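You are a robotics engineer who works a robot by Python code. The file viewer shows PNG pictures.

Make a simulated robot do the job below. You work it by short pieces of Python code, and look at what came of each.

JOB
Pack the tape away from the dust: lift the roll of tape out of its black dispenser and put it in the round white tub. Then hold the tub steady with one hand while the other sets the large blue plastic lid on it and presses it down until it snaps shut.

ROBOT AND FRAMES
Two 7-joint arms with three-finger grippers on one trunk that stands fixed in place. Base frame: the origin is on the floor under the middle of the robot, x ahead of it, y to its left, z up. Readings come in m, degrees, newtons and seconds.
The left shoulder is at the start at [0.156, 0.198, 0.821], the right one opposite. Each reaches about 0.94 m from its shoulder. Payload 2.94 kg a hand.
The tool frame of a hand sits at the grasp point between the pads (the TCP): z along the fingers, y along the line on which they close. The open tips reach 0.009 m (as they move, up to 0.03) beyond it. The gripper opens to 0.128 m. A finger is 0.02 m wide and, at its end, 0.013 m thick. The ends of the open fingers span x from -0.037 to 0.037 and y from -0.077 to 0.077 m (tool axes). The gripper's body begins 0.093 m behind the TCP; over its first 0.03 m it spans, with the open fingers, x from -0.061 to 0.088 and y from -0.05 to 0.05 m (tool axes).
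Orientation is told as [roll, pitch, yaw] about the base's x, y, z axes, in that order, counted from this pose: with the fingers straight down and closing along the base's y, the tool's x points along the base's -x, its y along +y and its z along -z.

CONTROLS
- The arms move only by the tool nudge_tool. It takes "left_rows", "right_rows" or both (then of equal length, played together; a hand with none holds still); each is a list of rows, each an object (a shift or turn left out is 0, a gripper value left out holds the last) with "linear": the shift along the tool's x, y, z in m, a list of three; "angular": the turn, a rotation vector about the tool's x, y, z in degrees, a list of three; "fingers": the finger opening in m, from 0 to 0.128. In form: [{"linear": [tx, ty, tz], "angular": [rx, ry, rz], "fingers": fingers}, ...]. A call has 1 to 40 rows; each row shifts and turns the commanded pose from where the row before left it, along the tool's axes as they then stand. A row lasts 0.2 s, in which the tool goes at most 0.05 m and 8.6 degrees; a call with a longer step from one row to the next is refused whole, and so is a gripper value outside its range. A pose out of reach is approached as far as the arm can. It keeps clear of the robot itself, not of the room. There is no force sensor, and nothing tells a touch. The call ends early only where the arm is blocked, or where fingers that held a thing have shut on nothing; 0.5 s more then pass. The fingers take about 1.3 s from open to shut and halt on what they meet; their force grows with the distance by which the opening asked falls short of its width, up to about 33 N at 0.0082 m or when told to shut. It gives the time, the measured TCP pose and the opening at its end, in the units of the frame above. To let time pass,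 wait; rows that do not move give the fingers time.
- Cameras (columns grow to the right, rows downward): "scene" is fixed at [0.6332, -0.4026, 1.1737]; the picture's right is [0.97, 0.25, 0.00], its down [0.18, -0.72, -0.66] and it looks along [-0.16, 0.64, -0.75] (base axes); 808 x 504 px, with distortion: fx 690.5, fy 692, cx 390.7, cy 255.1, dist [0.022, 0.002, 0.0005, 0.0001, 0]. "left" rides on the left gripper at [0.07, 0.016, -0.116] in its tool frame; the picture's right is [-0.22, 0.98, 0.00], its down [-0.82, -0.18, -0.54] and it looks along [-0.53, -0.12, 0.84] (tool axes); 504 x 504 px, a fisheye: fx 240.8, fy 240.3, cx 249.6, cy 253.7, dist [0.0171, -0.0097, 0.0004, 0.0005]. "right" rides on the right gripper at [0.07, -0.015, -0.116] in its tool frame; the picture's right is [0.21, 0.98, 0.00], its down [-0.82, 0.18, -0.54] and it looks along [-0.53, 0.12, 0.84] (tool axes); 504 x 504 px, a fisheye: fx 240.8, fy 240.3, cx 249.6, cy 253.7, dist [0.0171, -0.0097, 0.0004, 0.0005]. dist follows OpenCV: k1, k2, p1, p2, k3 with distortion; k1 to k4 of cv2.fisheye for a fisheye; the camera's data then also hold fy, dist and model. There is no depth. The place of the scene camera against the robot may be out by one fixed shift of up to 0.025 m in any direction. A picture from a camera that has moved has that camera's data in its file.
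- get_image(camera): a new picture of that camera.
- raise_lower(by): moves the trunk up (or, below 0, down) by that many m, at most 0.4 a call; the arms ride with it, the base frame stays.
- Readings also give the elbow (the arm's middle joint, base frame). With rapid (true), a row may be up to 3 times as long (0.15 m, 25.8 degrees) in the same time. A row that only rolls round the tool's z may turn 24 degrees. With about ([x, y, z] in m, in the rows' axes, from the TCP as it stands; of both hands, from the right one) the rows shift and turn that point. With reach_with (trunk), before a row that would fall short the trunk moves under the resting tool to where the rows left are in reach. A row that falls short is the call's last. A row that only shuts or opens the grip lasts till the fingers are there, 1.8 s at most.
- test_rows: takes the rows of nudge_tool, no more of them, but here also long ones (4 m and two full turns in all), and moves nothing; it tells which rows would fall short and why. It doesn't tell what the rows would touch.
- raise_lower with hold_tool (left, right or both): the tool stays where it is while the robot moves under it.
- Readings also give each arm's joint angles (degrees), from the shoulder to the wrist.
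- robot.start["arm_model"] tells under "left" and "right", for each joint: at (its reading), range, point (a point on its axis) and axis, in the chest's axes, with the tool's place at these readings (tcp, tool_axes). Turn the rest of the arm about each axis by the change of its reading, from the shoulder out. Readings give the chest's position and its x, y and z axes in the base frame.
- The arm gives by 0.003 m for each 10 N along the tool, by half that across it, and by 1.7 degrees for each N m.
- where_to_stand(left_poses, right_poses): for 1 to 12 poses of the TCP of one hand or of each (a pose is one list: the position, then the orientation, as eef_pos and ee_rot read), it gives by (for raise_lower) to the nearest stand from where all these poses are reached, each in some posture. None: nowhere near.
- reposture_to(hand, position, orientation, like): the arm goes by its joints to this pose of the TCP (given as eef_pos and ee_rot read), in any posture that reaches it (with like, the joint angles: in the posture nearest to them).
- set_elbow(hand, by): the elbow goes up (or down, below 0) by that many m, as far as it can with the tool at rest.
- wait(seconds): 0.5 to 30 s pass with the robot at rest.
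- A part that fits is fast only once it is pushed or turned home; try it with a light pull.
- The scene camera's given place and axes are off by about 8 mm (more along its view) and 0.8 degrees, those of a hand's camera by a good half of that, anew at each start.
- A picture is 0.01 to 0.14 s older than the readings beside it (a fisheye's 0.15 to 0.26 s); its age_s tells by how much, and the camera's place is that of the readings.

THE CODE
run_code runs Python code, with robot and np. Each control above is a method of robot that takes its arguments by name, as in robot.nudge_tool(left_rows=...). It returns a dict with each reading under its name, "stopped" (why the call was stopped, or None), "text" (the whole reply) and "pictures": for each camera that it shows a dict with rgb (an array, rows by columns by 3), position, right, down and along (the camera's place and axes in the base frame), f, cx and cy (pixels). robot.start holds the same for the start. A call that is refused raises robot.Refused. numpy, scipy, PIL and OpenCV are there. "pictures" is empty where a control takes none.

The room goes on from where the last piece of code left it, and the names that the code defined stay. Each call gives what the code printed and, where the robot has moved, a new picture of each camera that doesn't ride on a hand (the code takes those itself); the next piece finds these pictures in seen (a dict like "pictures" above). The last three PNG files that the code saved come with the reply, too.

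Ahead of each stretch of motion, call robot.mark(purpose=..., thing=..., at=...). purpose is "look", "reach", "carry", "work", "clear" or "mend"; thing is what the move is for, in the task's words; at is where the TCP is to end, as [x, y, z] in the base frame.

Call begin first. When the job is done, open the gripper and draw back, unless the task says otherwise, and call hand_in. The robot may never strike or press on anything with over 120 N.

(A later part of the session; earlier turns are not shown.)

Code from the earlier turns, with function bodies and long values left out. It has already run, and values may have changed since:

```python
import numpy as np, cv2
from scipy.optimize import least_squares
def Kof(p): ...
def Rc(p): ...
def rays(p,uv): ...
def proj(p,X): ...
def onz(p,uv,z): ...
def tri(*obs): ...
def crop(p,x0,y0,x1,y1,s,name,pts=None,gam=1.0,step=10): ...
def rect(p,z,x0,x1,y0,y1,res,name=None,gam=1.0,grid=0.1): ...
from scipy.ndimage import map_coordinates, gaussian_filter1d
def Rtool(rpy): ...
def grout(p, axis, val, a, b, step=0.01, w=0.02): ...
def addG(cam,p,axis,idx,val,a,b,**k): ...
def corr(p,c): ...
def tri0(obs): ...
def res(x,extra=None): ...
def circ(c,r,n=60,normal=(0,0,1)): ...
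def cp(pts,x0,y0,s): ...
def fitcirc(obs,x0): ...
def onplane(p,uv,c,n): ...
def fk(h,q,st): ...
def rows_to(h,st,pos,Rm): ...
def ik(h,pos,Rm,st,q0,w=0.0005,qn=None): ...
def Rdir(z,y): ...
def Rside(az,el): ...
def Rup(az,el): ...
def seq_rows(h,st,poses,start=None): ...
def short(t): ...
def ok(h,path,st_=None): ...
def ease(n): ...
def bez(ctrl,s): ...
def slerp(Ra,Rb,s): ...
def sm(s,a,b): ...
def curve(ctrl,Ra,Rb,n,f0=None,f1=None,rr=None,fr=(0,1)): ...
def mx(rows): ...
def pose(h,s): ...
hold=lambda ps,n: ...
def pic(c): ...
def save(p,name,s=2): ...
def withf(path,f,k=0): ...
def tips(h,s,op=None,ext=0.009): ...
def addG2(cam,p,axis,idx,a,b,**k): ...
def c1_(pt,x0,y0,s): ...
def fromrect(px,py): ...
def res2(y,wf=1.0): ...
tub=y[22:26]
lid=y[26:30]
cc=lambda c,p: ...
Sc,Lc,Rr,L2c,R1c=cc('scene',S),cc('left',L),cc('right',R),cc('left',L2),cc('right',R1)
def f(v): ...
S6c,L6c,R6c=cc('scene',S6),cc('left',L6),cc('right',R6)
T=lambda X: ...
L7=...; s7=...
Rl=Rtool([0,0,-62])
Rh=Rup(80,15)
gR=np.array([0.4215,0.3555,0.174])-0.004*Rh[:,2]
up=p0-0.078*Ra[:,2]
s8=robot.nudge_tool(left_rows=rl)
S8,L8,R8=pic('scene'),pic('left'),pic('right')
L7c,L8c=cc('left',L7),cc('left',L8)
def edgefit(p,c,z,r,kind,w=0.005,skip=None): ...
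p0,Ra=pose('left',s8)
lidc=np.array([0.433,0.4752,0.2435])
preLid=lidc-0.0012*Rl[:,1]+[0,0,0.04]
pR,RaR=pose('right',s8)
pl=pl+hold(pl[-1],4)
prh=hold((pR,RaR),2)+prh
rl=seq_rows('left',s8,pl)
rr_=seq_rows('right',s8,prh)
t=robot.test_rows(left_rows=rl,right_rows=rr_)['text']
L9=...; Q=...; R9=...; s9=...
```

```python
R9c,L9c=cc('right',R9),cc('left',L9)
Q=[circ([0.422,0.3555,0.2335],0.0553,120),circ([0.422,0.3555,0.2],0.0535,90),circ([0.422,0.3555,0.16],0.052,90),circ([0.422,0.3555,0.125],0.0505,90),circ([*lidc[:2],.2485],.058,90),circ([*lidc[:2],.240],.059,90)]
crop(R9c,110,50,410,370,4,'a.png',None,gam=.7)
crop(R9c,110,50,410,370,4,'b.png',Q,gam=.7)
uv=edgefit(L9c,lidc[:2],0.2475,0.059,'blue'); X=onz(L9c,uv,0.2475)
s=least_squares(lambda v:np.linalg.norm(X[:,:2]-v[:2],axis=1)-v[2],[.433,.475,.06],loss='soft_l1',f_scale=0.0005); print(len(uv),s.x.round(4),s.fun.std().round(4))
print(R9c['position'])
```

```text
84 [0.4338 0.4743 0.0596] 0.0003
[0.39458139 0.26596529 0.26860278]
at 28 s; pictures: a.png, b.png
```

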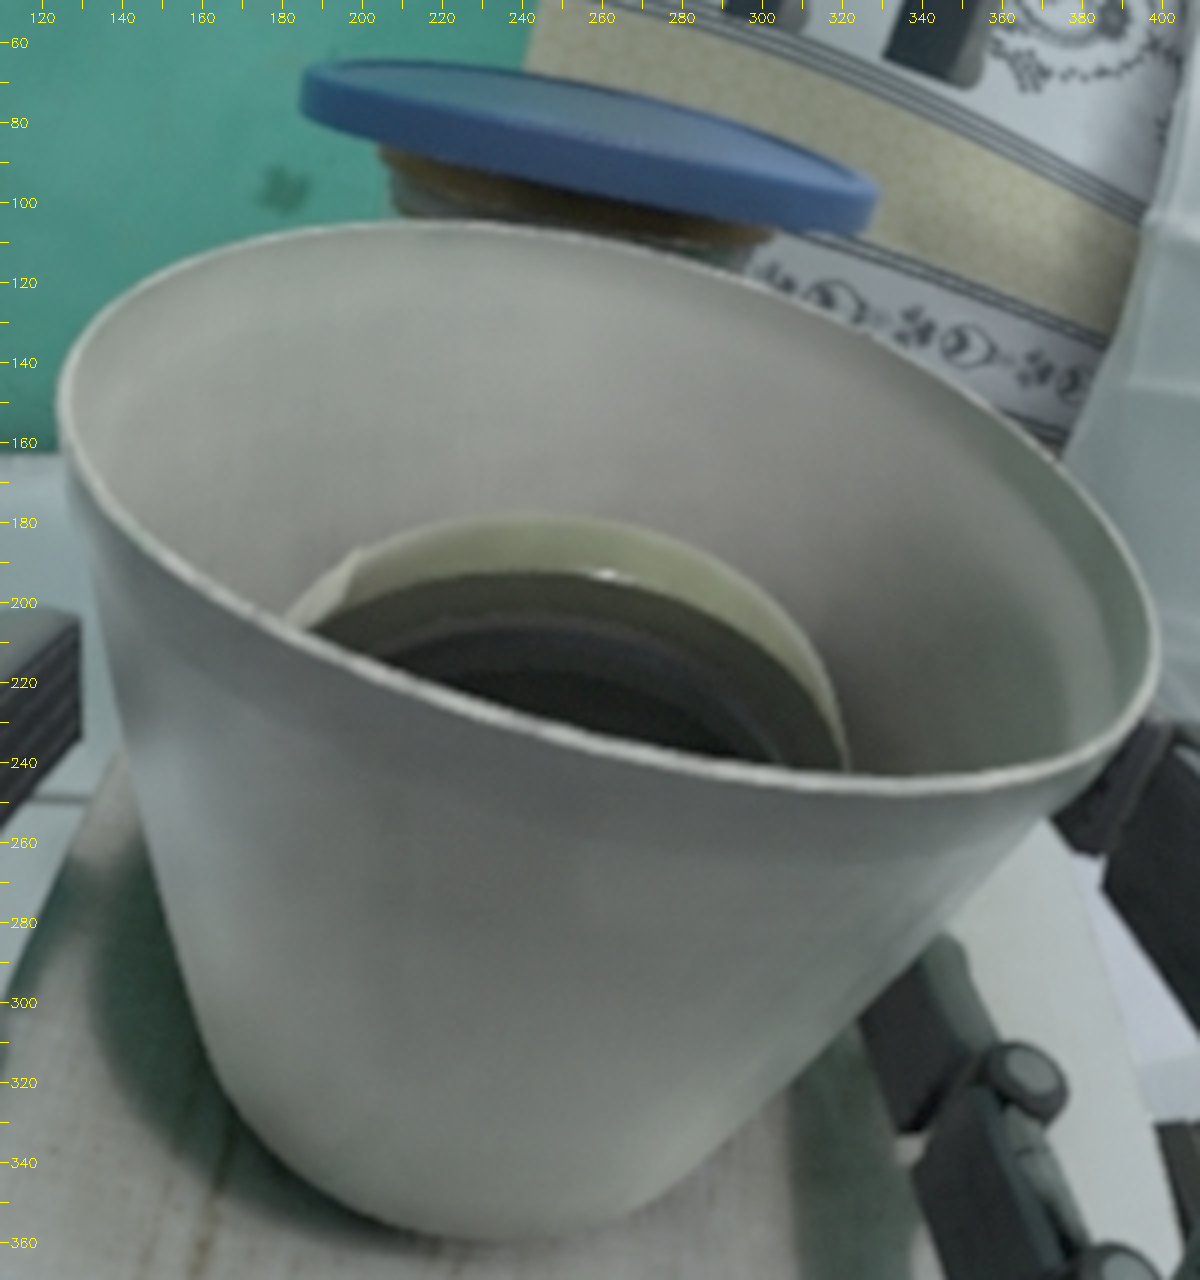

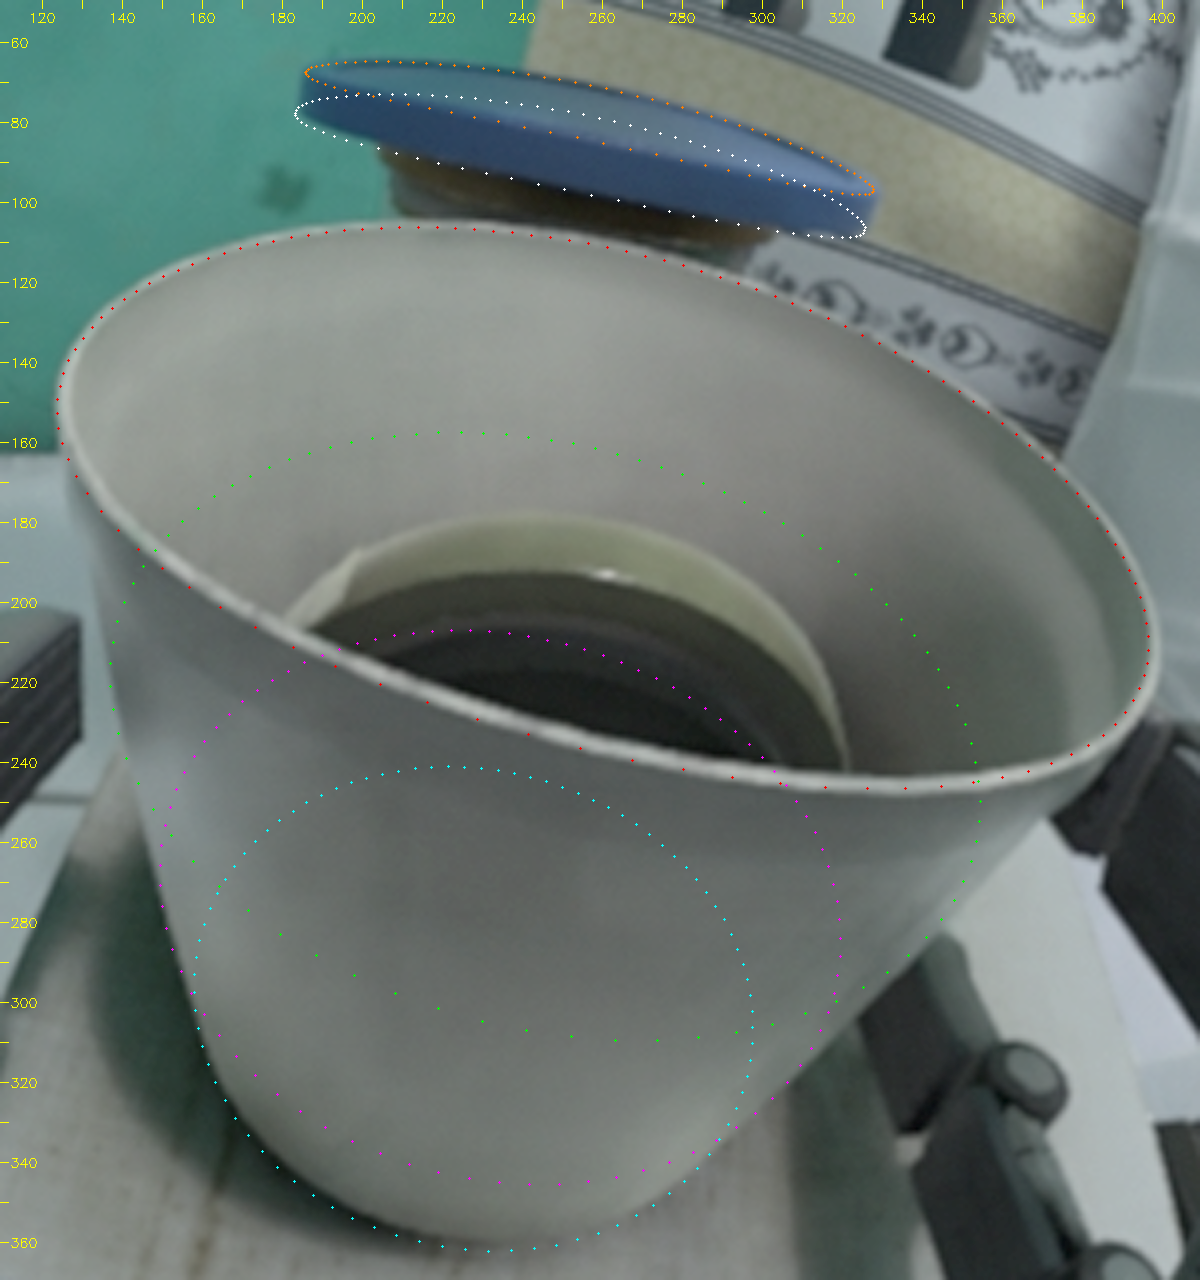

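```python
p0,Ra=pose('left',s9); gLid=p0+[-0.001,-0.0016,-0.0325]
pl=curve([p0,gLid],Ra,Rtool([0,0,-61.9]),6)
rl=seq_rows('left',s9,pl)
rr_=[{'angular':[0,0,1.1]},{'angular':[0,0,1.2],'fingers':0.099}]+[{} for _ in range(4)]
robot.mark(purpose='reach',thing='large blue plastic lid',at=gLid.tolist())
s10=robot.nudge_tool(left_rows=rl,right_rows=rr_); print(s10['text'])
S10,L10,R10=pic('scene'),pic('left'),pic('right')
Q=[circ([0.4223,0.3555,0.2338],0.0555,90),circ([.4336,.4747,.2485],.058,90)]
crop(cc('left',L10),60,100,420,380,3,'a.png',Q,gam=.7,step=20); crop(cc('right',R10),40,0,480,400,3,'b.png',Q,gam=.7,step=20)
```

```text
clock: 29.5
left_eef_pos: [0.431, 0.4726, 0.2513]
left_ee_rot: [-0.2, 0.1, -61.9]
left_opening: 0.1279
left_joint angles: [22.2, 83.4, -20.0, 100.3, 66.5, -48.1, -35.9]
left_elbow: [0.2045, 0.5499, 0.7231]
right_eef_pos: [0.4212, 0.3515, 0.175]
right_ee_rot: [-8.7, 74.9, -109.2]
right_opening: 0.1057
right_joint angles: [80.1, 1.6, -101.6, 38.2, -121.9, -31.5, -5.8]
right_elbow: [0.3419, -0.0906, 0.4936]
left joints allow a turn about the tool's z of: [140.0, -320.0]
right joints allow a turn about the tool's z of: [180.0, -180.0]
trunk travel left (down, up): [-0.036, 0.511]
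chest position: [0.1486, -0.0008, 0.8266]
chest axes: [[0.6755, 0.0, -0.7374], [0.0, 1.0, 0.0], [0.7374, 0.0, 0.6755]]
at 30 s; pictures: scene, a.png, b.png
```

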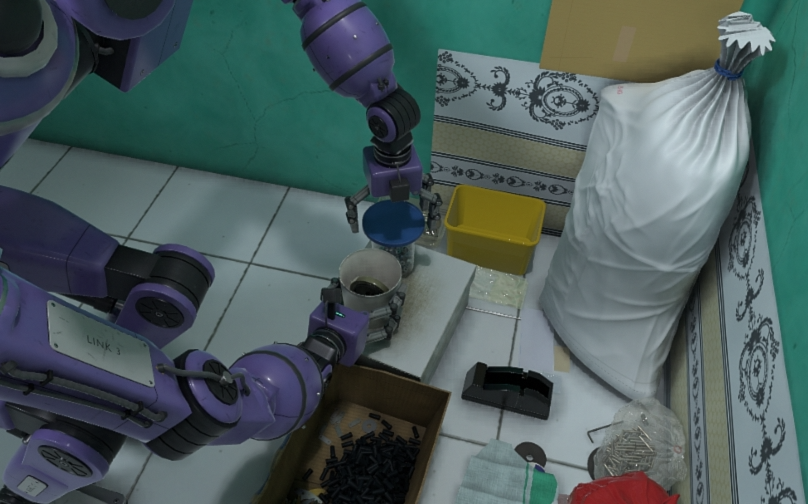

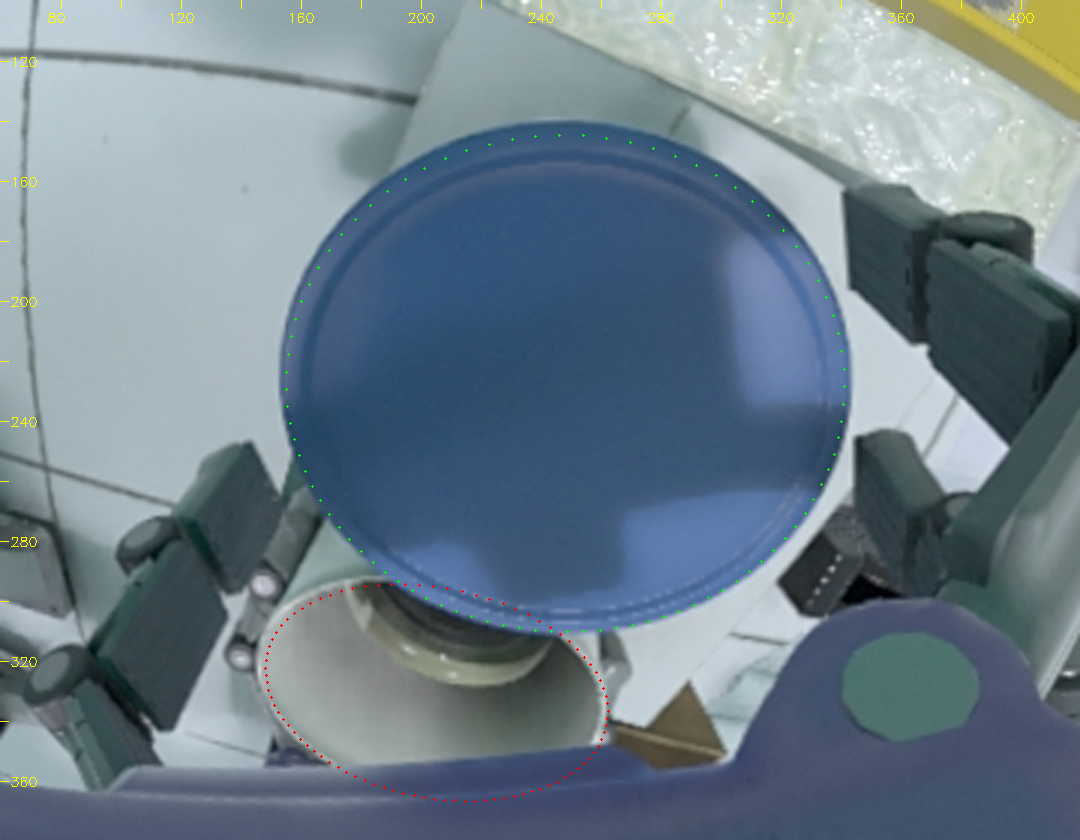

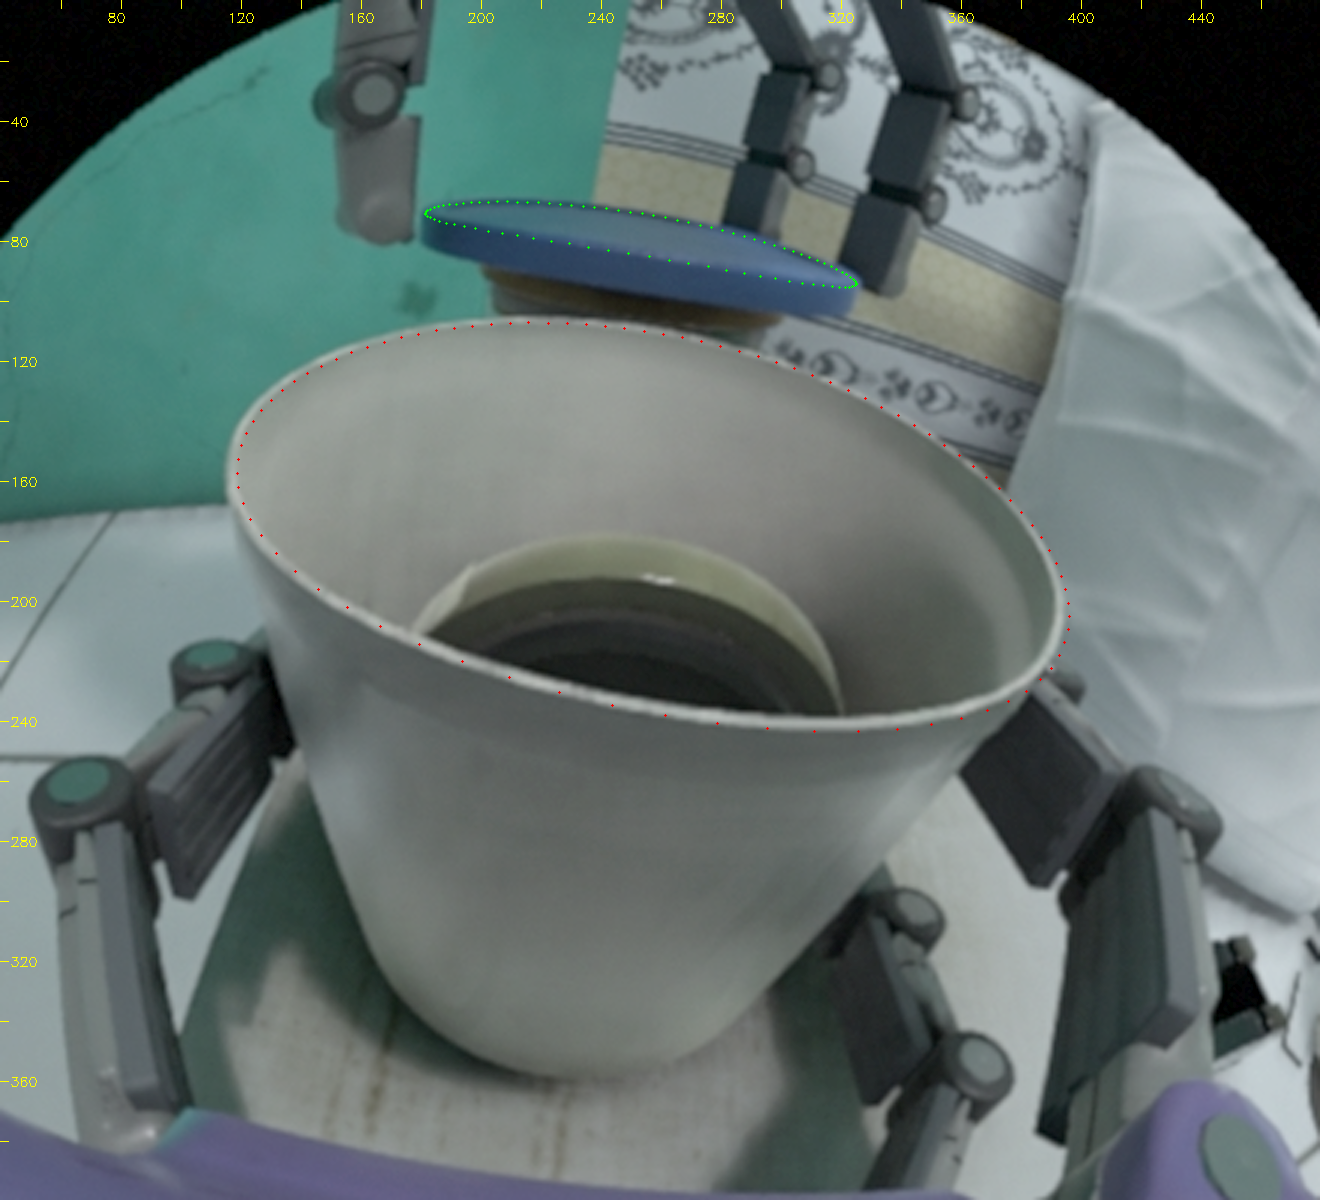

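```python
s11=robot.nudge_tool(left_rows=[{'linear':[0,0,0.003]},{'fingers':0.107},{}]); print(s11['text'])
S11,L11,R11=pic('scene'),pic('left'),pic('right')
crop(cc('left',L11),60,100,420,380,3,'a.png',Q,gam=.7,step=20); crop(cc('right',R11),110,20,410,260,4,'b.png',Q,gam=.7,step=20)
```

```text
clock: 30.6
left_eef_pos: [0.4317, 0.473, 0.2485]
left_ee_rot: [-0.1, 0.2, -61.9]
left_opening: 0.1165
left_joint angles: [22.5, 83.0, -20.2, 99.8, 66.3, -48.1, -36.2]
left_elbow: [0.2018, 0.5503, 0.7207]
right_eef_pos: [0.4212, 0.3515, 0.175]
right_ee_rot: [-8.7, 74.9, -109.3]
right_opening: 0.1057
right_joint angles: [80.1, 1.6, -101.6, 38.2, -121.9, -31.5, -5.8]
right_elbow: [0.3419, -0.0906, 0.4936]
left joints allow a turn about the tool's z of: [140.0, -320.0]
trunk travel left (down, up): [-0.036, 0.511]
chest position: [0.1485, -0.0008, 0.8266]
chest axes: [[0.6755, 0.0, -0.7374], [0.0, 1.0, 0.0], [0.7374, 0.0, 0.6755]]
at 31 s; pictures: scene, a.png, b.png
```

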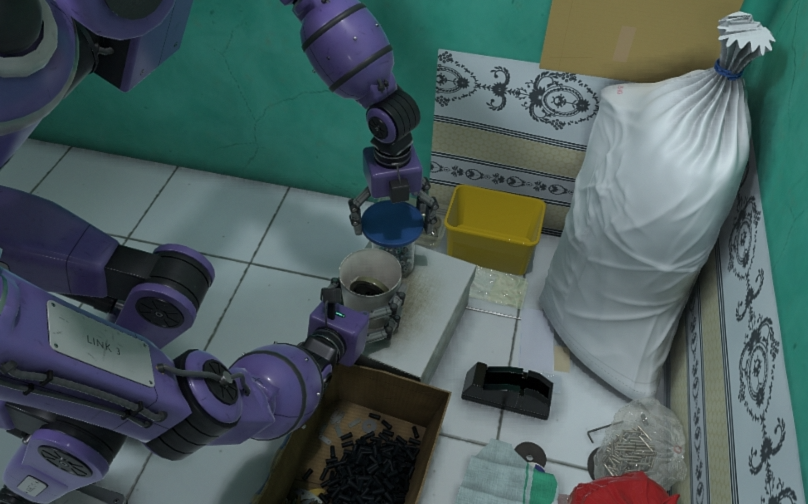

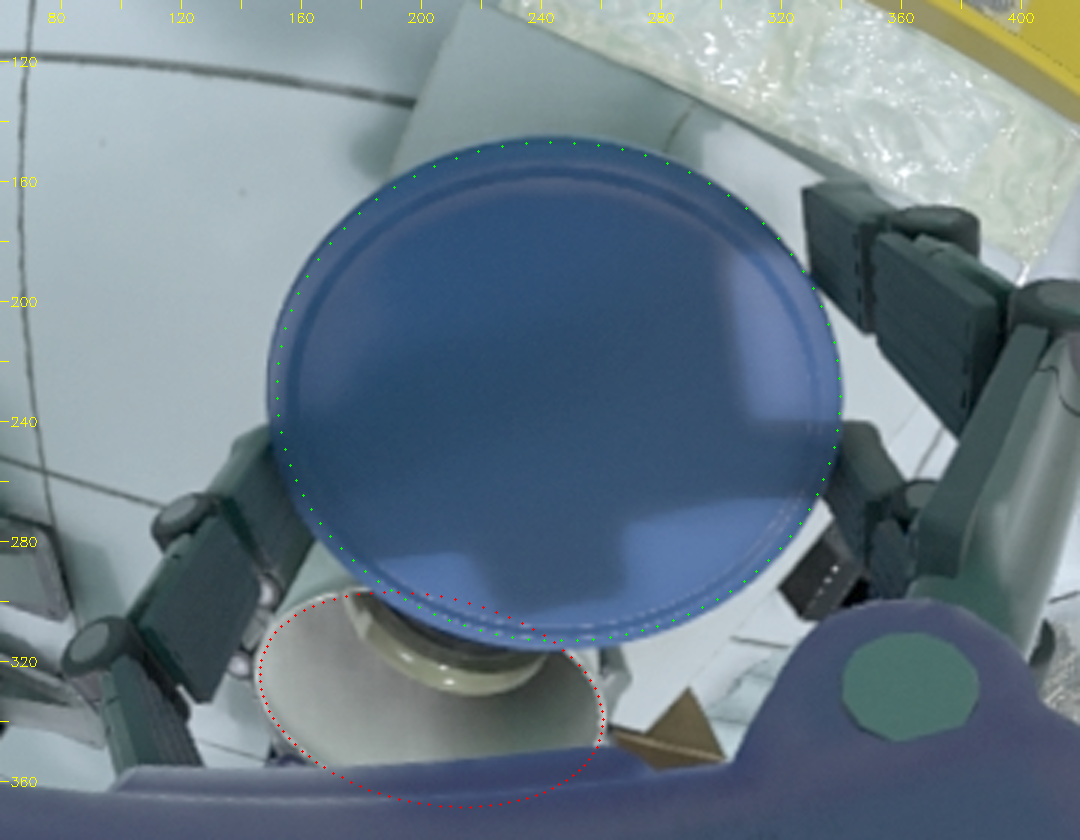

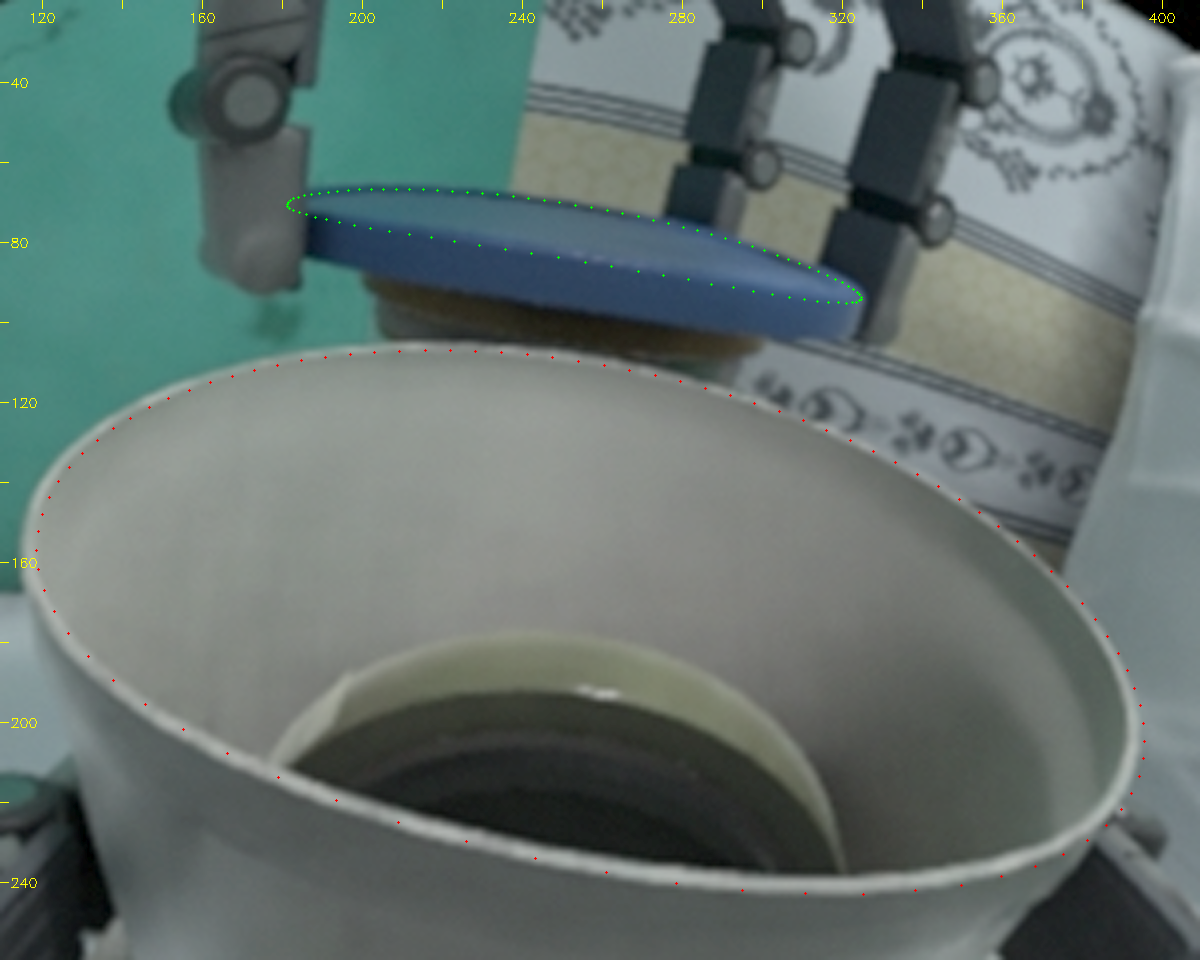

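```python
p0,Ra=pose('left',s11); over=p0+[-0.0124,-0.119,0.002]
pl=curve([p0,p0+[0,0,0.05],over+[0,0.02,0.03],over],Ra,Ra,11)
for q in pl: print(q[0].round(4))
g_,t=ok('left',pl,s11); print(t)
if g_:
    robot.mark(purpose='carry',thing='large blue plastic lid',at=(over-[0,0,0.012]).tolist())
    s12=robot.nudge_tool(left_rows=seq_rows('left',s11,pl)); print(s12['text'])
    S12,L12,R12=pic('scene'),pic('left'),pic('right')
    crop(cc('left',L12),60,100,420,380,3,'a.png',gam=.7,step=20); crop(cc('right',R12),90,50,430,290,4,'b.png',gam=.7,step=20); crop(S12,280,160,480,380,5,'c.png',gam=.7)
```

```text
[0.4317 0.4728 0.2519]
[0.4314 0.4706 0.2608]
[0.4303 0.4619 0.2712]
[0.4285 0.4465 0.2779]
[0.4263 0.4278 0.2798]
[0.4241 0.4083 0.2779]
[0.4221 0.39   0.2733]
[0.4206 0.3744 0.2668]
[0.4197 0.3627 0.2595]
[0.4193 0.356  0.2532]
[0.4193 0.354  0.2505]
every row is in reach
clock: 33.1
left_eef_pos: [0.4188, 0.3549, 0.2491]
left_ee_rot: [-0.2, 0.3, -61.8]
left_opening: 0.1165
left_joint angles: [28.5, 75.3, -24.7, 113.8, 49.8, -60.7, -17.5]
left_elbow: [0.1994, 0.5325, 0.6703]
right_eef_pos: [0.4212, 0.3515, 0.175]
right_ee_rot: [-8.7, 74.9, -109.3]
right_opening: 0.1057
right_joint angles: [80.1, 1.6, -101.6, 38.2, -121.9, -31.5, -5.8]
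right_elbow: [0.3419, -0.0906, 0.4936]
left joints allow a turn about the tool's z of: [170.0, -250.0]
trunk travel left (down, up): [-0.036, 0.511]
chest position: [0.1486, -0.0008, 0.8266]
chest axes: [[0.6754, 0.0, -0.7374], [0.0, 1.0, 0.0], [0.7374, 0.0, 0.6754]]
at 33 s; pictures: scene, a.png, b.png, c.png
```

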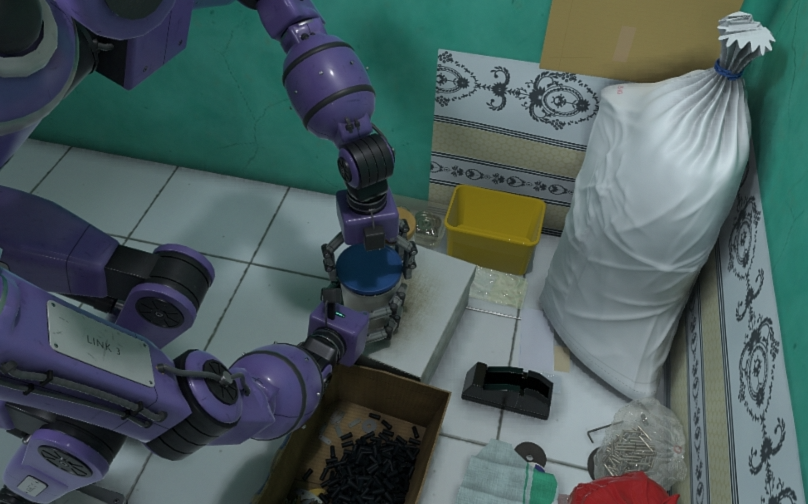

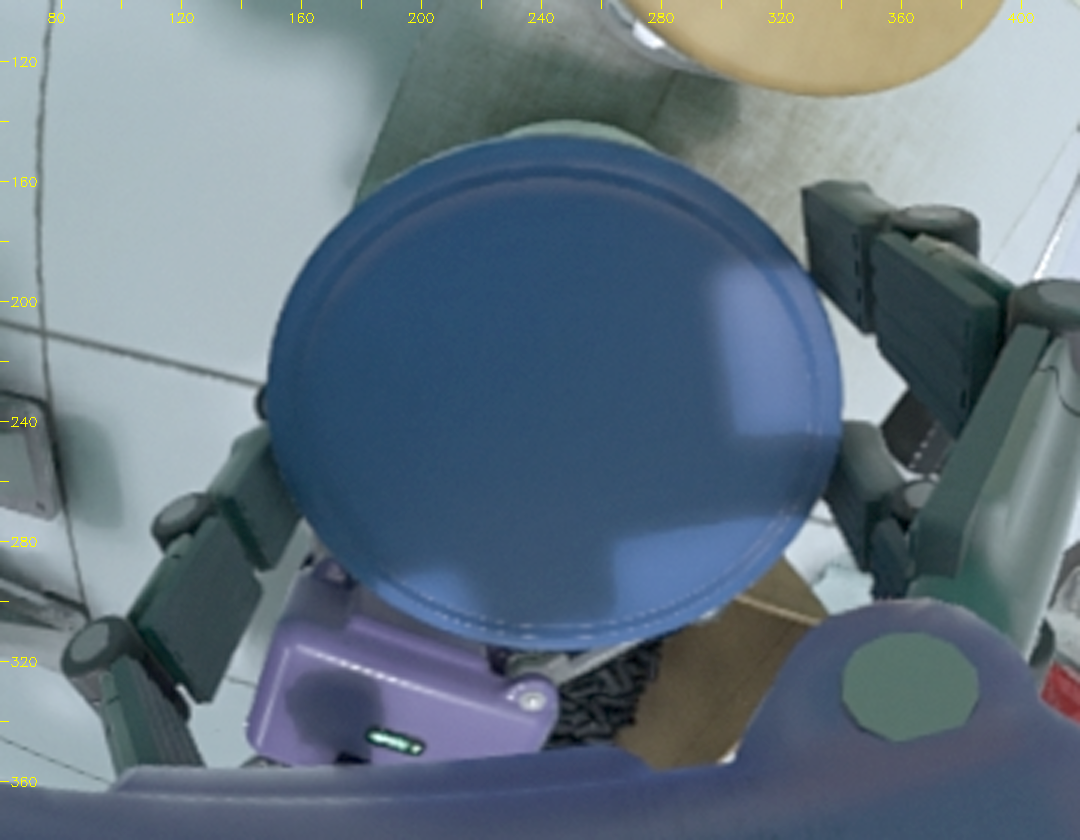

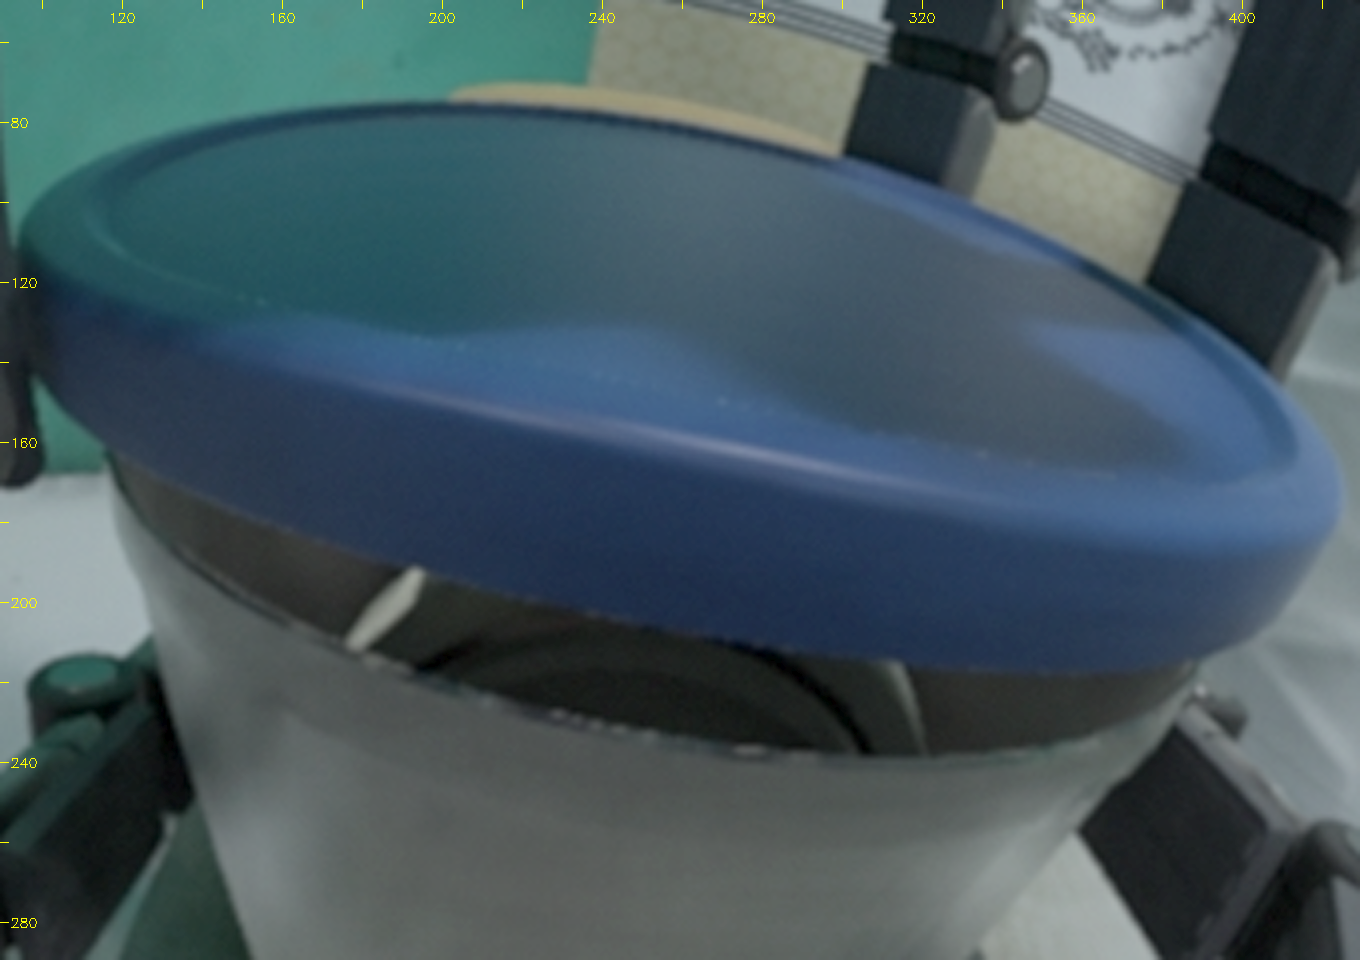

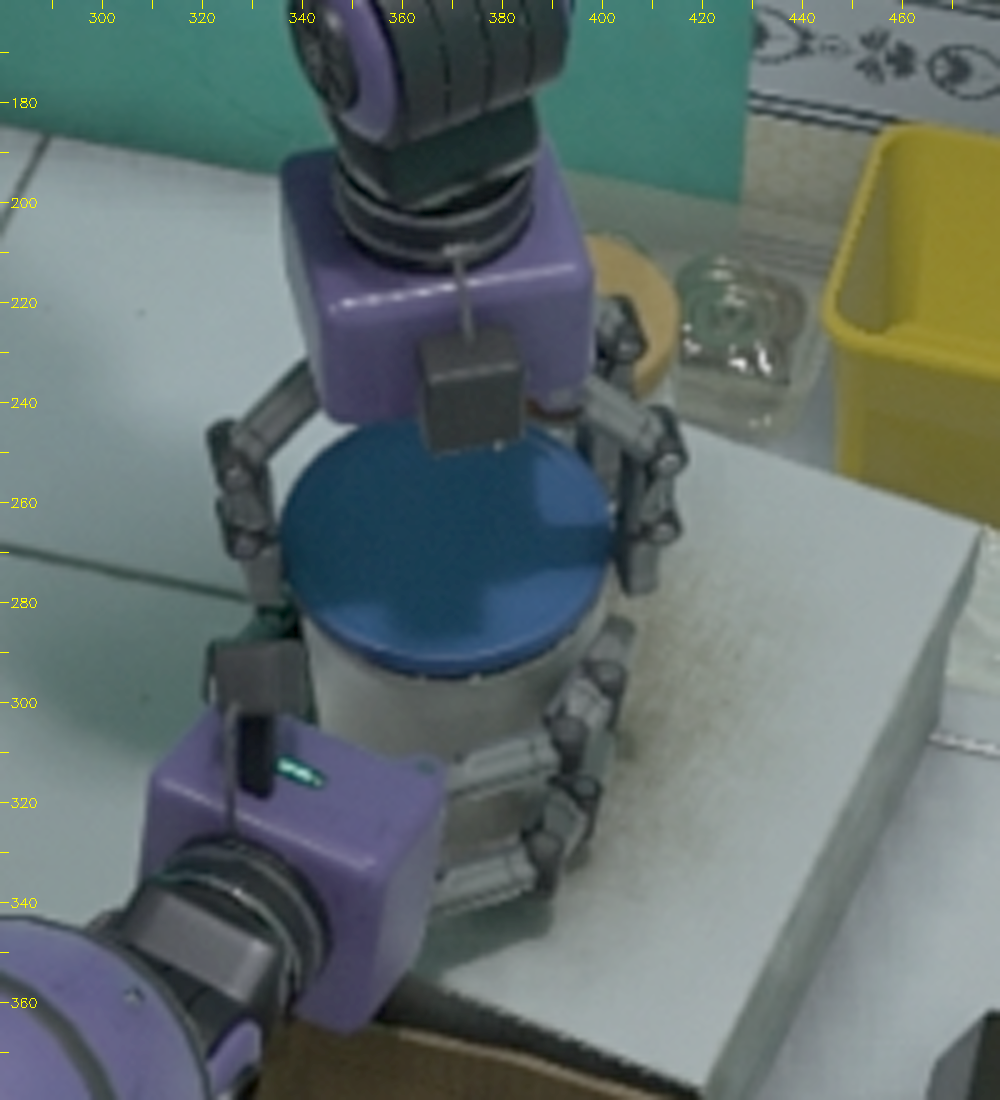

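```python
R11c,R12c=cc('right',R11),cc('right',R12)
def sdist(p,c,r,n,uv):
    q=proj(p,circ(c,r,2000,n)); out=[]
    for u in uv:
        i=np.linalg.norm(q-u,axis=1).argmin(); d=q[(i+1)%2000]-q[i-1]; d/=np.linalg.norm(d); out.append(d[0]*(u-q[i])[1]-d[1]*(u-q[i])[0])
    return np.array(out)
def ridge(p,c,r,w=5):
    g=p['rgb'].astype(float).mean(2); q=proj(p,circ(c,r,120)); out=[]
    for i in range(120):
        d=q[(i+1)%120]-q[i-1]; n=np.array([-d[1],d[0]])/np.linalg.norm(d); ts=np.linspace(-w-2,w+2,57)
        uv=q[i]+np.outer(ts,n); pr_=map_coordinates(g,[uv[:,1],uv[:,0]],order=3)
        sc=np.minimum(pr_[10:-10]-pr_[:-20],pr_[10:-10]-pr_[20:]); j=sc.argmax()
        if sc[j]>5: out.append(uv[j+10])
    return np.array(out)
def fitrim(p,uv,r=0.055,free=True):
    f=lambda v: sdist(p,v[:3],r,(v[3],v[4],1) if free else (0,0,1),uv)
    s=least_squares(lambda v:np.r_[f(v),v[3:]*1e-3],[.4215,.3555,.234,0.001,0.001],x_scale=[1e-3]*3+[1e-2]*2,loss='soft_l1'); return s.x,s.fun.std()
for nm,p in [('before grip',R9c),('gripped',R11c)]:
    uv=ridge(p,[0.4218,0.3555,0.234],0.055)
    for fr in (True,False):
        v,e=fitrim(p,uv,free=fr); print(nm,len(uv),fr,v[:3].round(4),np.degrees(v[3:]).round(2),e.round(2))
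rimv,_=fitrim(R11c,uv)
bot=cp([(50,402),(105,448),(250,512),(420,566),(600,612),(800,648),(950,668),(1080,673),(1190,660),(1250,632)],90,50,4)
top=cp([(60,190),(130,146),(250,114),(400,101),(600,110),(750,134),(840,156),(1000,212),(1140,282),(1280,382),(1325,440)],90,50,4)
for fr in (True,False):
    def f(v):
        n=np.array([v[3],v[4],1]) if fr else np.array([0,0,1.])
        return np.r_[sdist(R12c,v[:3],0.0592,n,bot),sdist(R12c,v[:3]+0.0088*n,0.0582,n,top),v[3:]*1e-3]
    s=least_squares(f,[.421,.356,.241,.001,.001],x_scale=[1e-3]*3+[1e-2]*2); print('lid',fr,s.x[:3].round(4),np.degrees(s.x[3:]).round(2),s.fun.round(1))
L12c=cc('left',L12)
uv=edgefit(L12c,[.4207,.3566],0.248,0.059,'blue'); X=onz(L12c,uv,0.248)
s=least_squares(lambda v:np.linalg.norm(X[:,:2]-v[:2],axis=1)-v[2],[.42,.355,.06],loss='soft_l1',f_scale=0.0005); print('lid by left cam',len(uv),s.x.round(4))
print('rim by left cam',np.linalg.norm(onz(cc('left',L11),cp([(254,670),(280,615),(350,588),(606,720)],60,100,3),0.234)[:,:2]-rimv[:2],axis=1))
```

```text
before grip 119 True [0.4228 0.3549 0.2341] [ 0.19 -0.07] 0.36
before grip 119 False [0.4228 0.3549 0.2341] [-0. -0.] 0.42
gripped 116 True [0.4213 0.3554 0.2342] [ 0.09 -0.19] 0.28
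gripped 116 False [0.4212 0.3553 0.2342] [0. 0.] 0.36
lid True [0.42   0.356  0.2442] [-0.03  0.33] [ 1.1  0.6 -1.  -1.  -0.3 -0.1  0.7  0.9  0.5 -0.9 -1.2  0.3  0.4 -0.1
 -0.2  0.   0.2  0.2  0.   0.4 -0.2 -0.   0. ]
lid False [0.4201 0.3563 0.2442] [0. 0.] [ 1.6  0.9 -1.  -1.3 -0.6 -0.4  0.4  0.7  0.6 -0.5 -1.1  0.1  0.  -0.6
 -0.8 -0.6 -0.3 -0.2 -0.1  0.7  0.4  0.   0. ]
lid by left cam 80 [0.4206 0.3556 0.0605]
rim by left cam [0.05641308 0.05764911 0.05777262 0.05752684]
at 33 s; pictures: none, as the robot has not moved
```

```python
p0,Ra=pose('left',s12)
pl=[(p0+np.array(d),Ra) for d in [(0.0006,-0.0004,-0.002),(0.0012,-0.0008,-0.0055),(0.0012,-0.0008,-0.009),(0.0012,-0.0008,-0.012),(0.0012,-0.0008,-0.014)]]
s13=robot.nudge_tool(left_rows=seq_rows('left',s12,pl)); print(s13['text'])
S13,L13,R13=pic('scene'),pic('left'),pic('right')
def lidfit(p,guess,r=0.0592):
    img=p['rgb'].astype(float); g=(img[...,2]-img[...,0])/(img.sum(2)+30)
    cam=p['position']; a0=np.arctan2(cam[1]-guess[1],cam[0]-guess[0]); bot=[]
    for t in a0+np.radians(np.arange(-30,31,2.5)):
        zs=np.linspace(guess[2]+0.005,guess[2]-0.008,131)
        uv=proj(p,np.c_[np.full(131,guess[0]+r*np.cos(t)),np.full(131,guess[1]+r*np.sin(t)),zs])
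        pr_=gaussian_filter1d(map_coordinates(g,[uv[:,1],uv[:,0]],order=1),2); i=np.diff(pr_).argmin(); bot.append((uv[i]+uv[i+1])/2)
    return np.array(bot)
R13c=cc('right',R13)
crop(cc('left',L13),60,100,420,380,3,'a.png',gam=.7,step=20); crop(R13c,90,70,430,310,4,'b.png',[circ(rimv[:3],.055,60)],gam=.7,step=20)
```

```text
clock: 34.4
left_eef_pos: [0.4207, 0.3551, 0.2403]
left_ee_rot: [0.3, 0.6, -61.8]
left_opening: 0.1165
left_joint angles: [29.6, 73.7, -25.8, 112.5, 48.1, -61.0, -17.5]
left_elbow: [0.2025, 0.5318, 0.6591]
right_eef_pos: [0.4203, 0.3509, 0.1754]
right_ee_rot: [-8.7, 74.8, -109.4]
right_opening: 0.1057
right_joint angles: [80.1, 1.4, -101.8, 37.7, -122.0, -31.7, -5.4]
right_elbow: [0.3409, -0.0896, 0.4923]
left joints allow a turn about the tool's z of: [170.0, -250.0]
trunk travel left (down, up): [-0.036, 0.511]
chest position: [0.1483, -0.001, 0.8267]
chest axes: [[0.6757, 0.0002, -0.7372], [0.0, 1.0, 0.0003], [0.7372, -0.0002, 0.6757]]
at 34 s; pictures: scene, a.png, b.png
```

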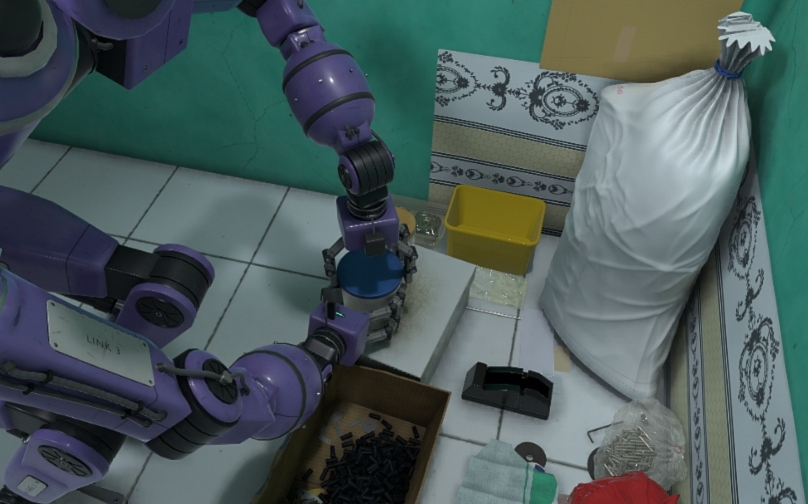

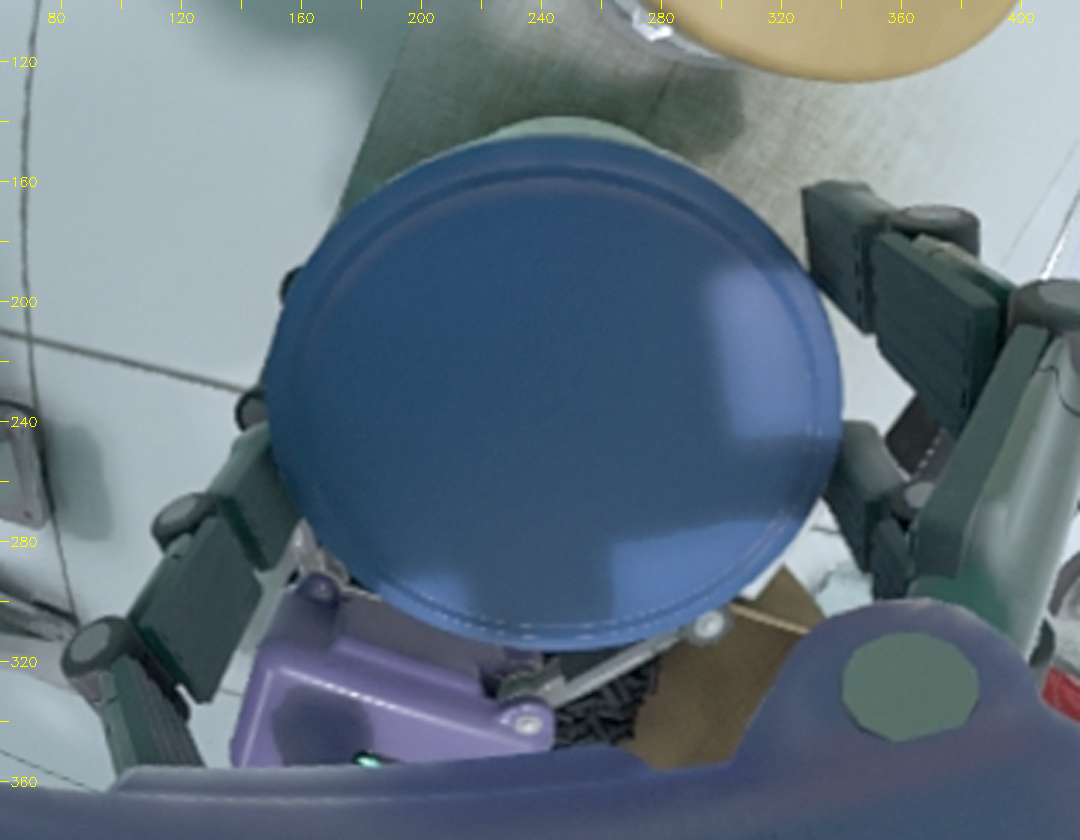

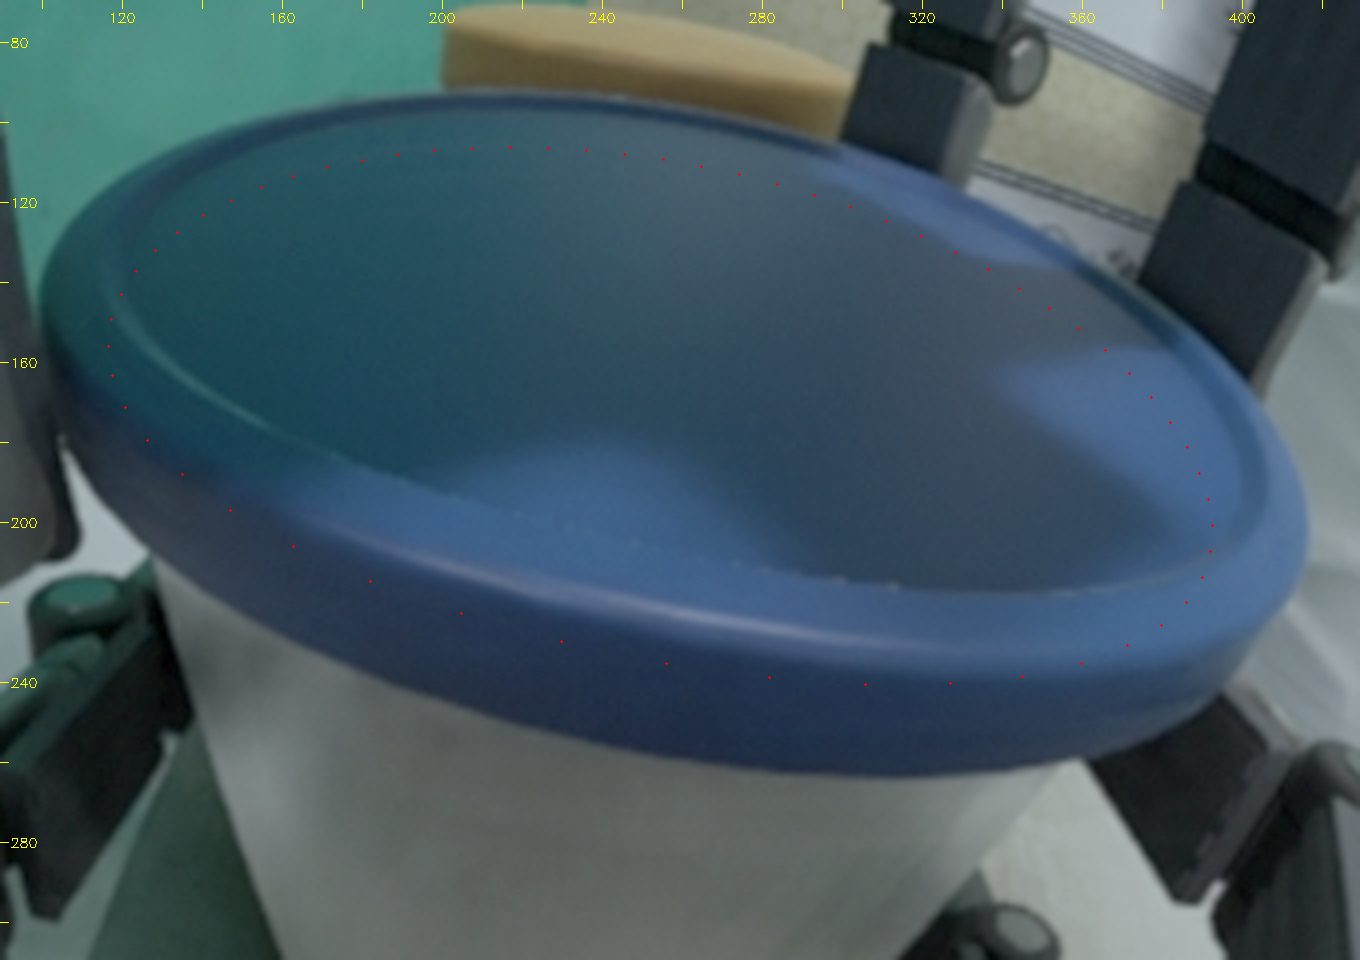

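```python
def lidpose(p,guess,show=None):
    img=cv2.GaussianBlur(p['rgb'].astype(float),(0,0),0.7)
    v=np.r_[guess,0.001,0.001]; cam=p['position']
    for w in (8,3):
        a0=np.arctan2(cam[1]-v[1],cam[0]-v[0]); sets=[]
        for angs,r,dz in [(np.arange(-42,43,3),0.0592,0),(np.arange(70,291,5),0.0582,0.0088)]:
            t=a0+np.radians(angs); F=lambda t:proj(p,np.c_[v[0]+r*np.cos(t),v[1]+r*np.sin(t),v[2]+dz-v[3]*r*np.cos(t)-v[4]*r*np.sin(t)])
            q=F(t); d=F(t+1e-3)-q; n=np.c_[-d[:,1],d[:,0]]/np.linalg.norm(d,axis=1)[:,None]; out=[]
            for qi,ni in zip(q,n):
                uv=qi+np.outer(np.arange(-w,w+.01,.25),ni)
                pr_=np.array([map_coordinates(img[...,k],[uv[:,1],uv[:,0]],order=1) for k in range(3)])
                gr=np.linalg.norm(pr_[:,4:]-pr_[:,:-4],axis=0); j=gr.argmax()
                if gr[j]>8: out.append(uv[j+2])
            sets.append(np.array(out))
        def f(u):
            n=np.array([u[3],u[4],1]); return np.r_[sdist(p,u[:3],0.0592,n,sets[0]),sdist(p,u[:3]+0.0088*n,0.0582,n,sets[1])]
        s=least_squares(f,v,x_scale=[1e-3]*3+[1e-2]*2,loss='soft_l1',f_scale=.5); v=s.x
    return v[:3].round(4),np.degrees(v[3:]).round(2),round(s.fun.std(),2),len(s.fun)
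def asR(p): q=dict(R11c); q['rgb']=p['rgb']; return q   # the tub rides with the right hand
print('hover',lidpose(asR(R12),[.42,.356,.244])); print('set',lidpose(asR(R13),[.4213,.3554,.232])); print('rim',rimv[:3])
```

```text
hover (array([0.4197, 0.3555, 0.2441]), array([0.06, 0.54]), np.float64(0.82), 61)
set (array([0.4214, 0.3528, 0.2337]), array([0.07, 0.26]), np.float64(0.57), 74)
rim [0.42131012 0.35539922 0.23416624]
at 34 s; pictures: none, as the robot has not moved
```

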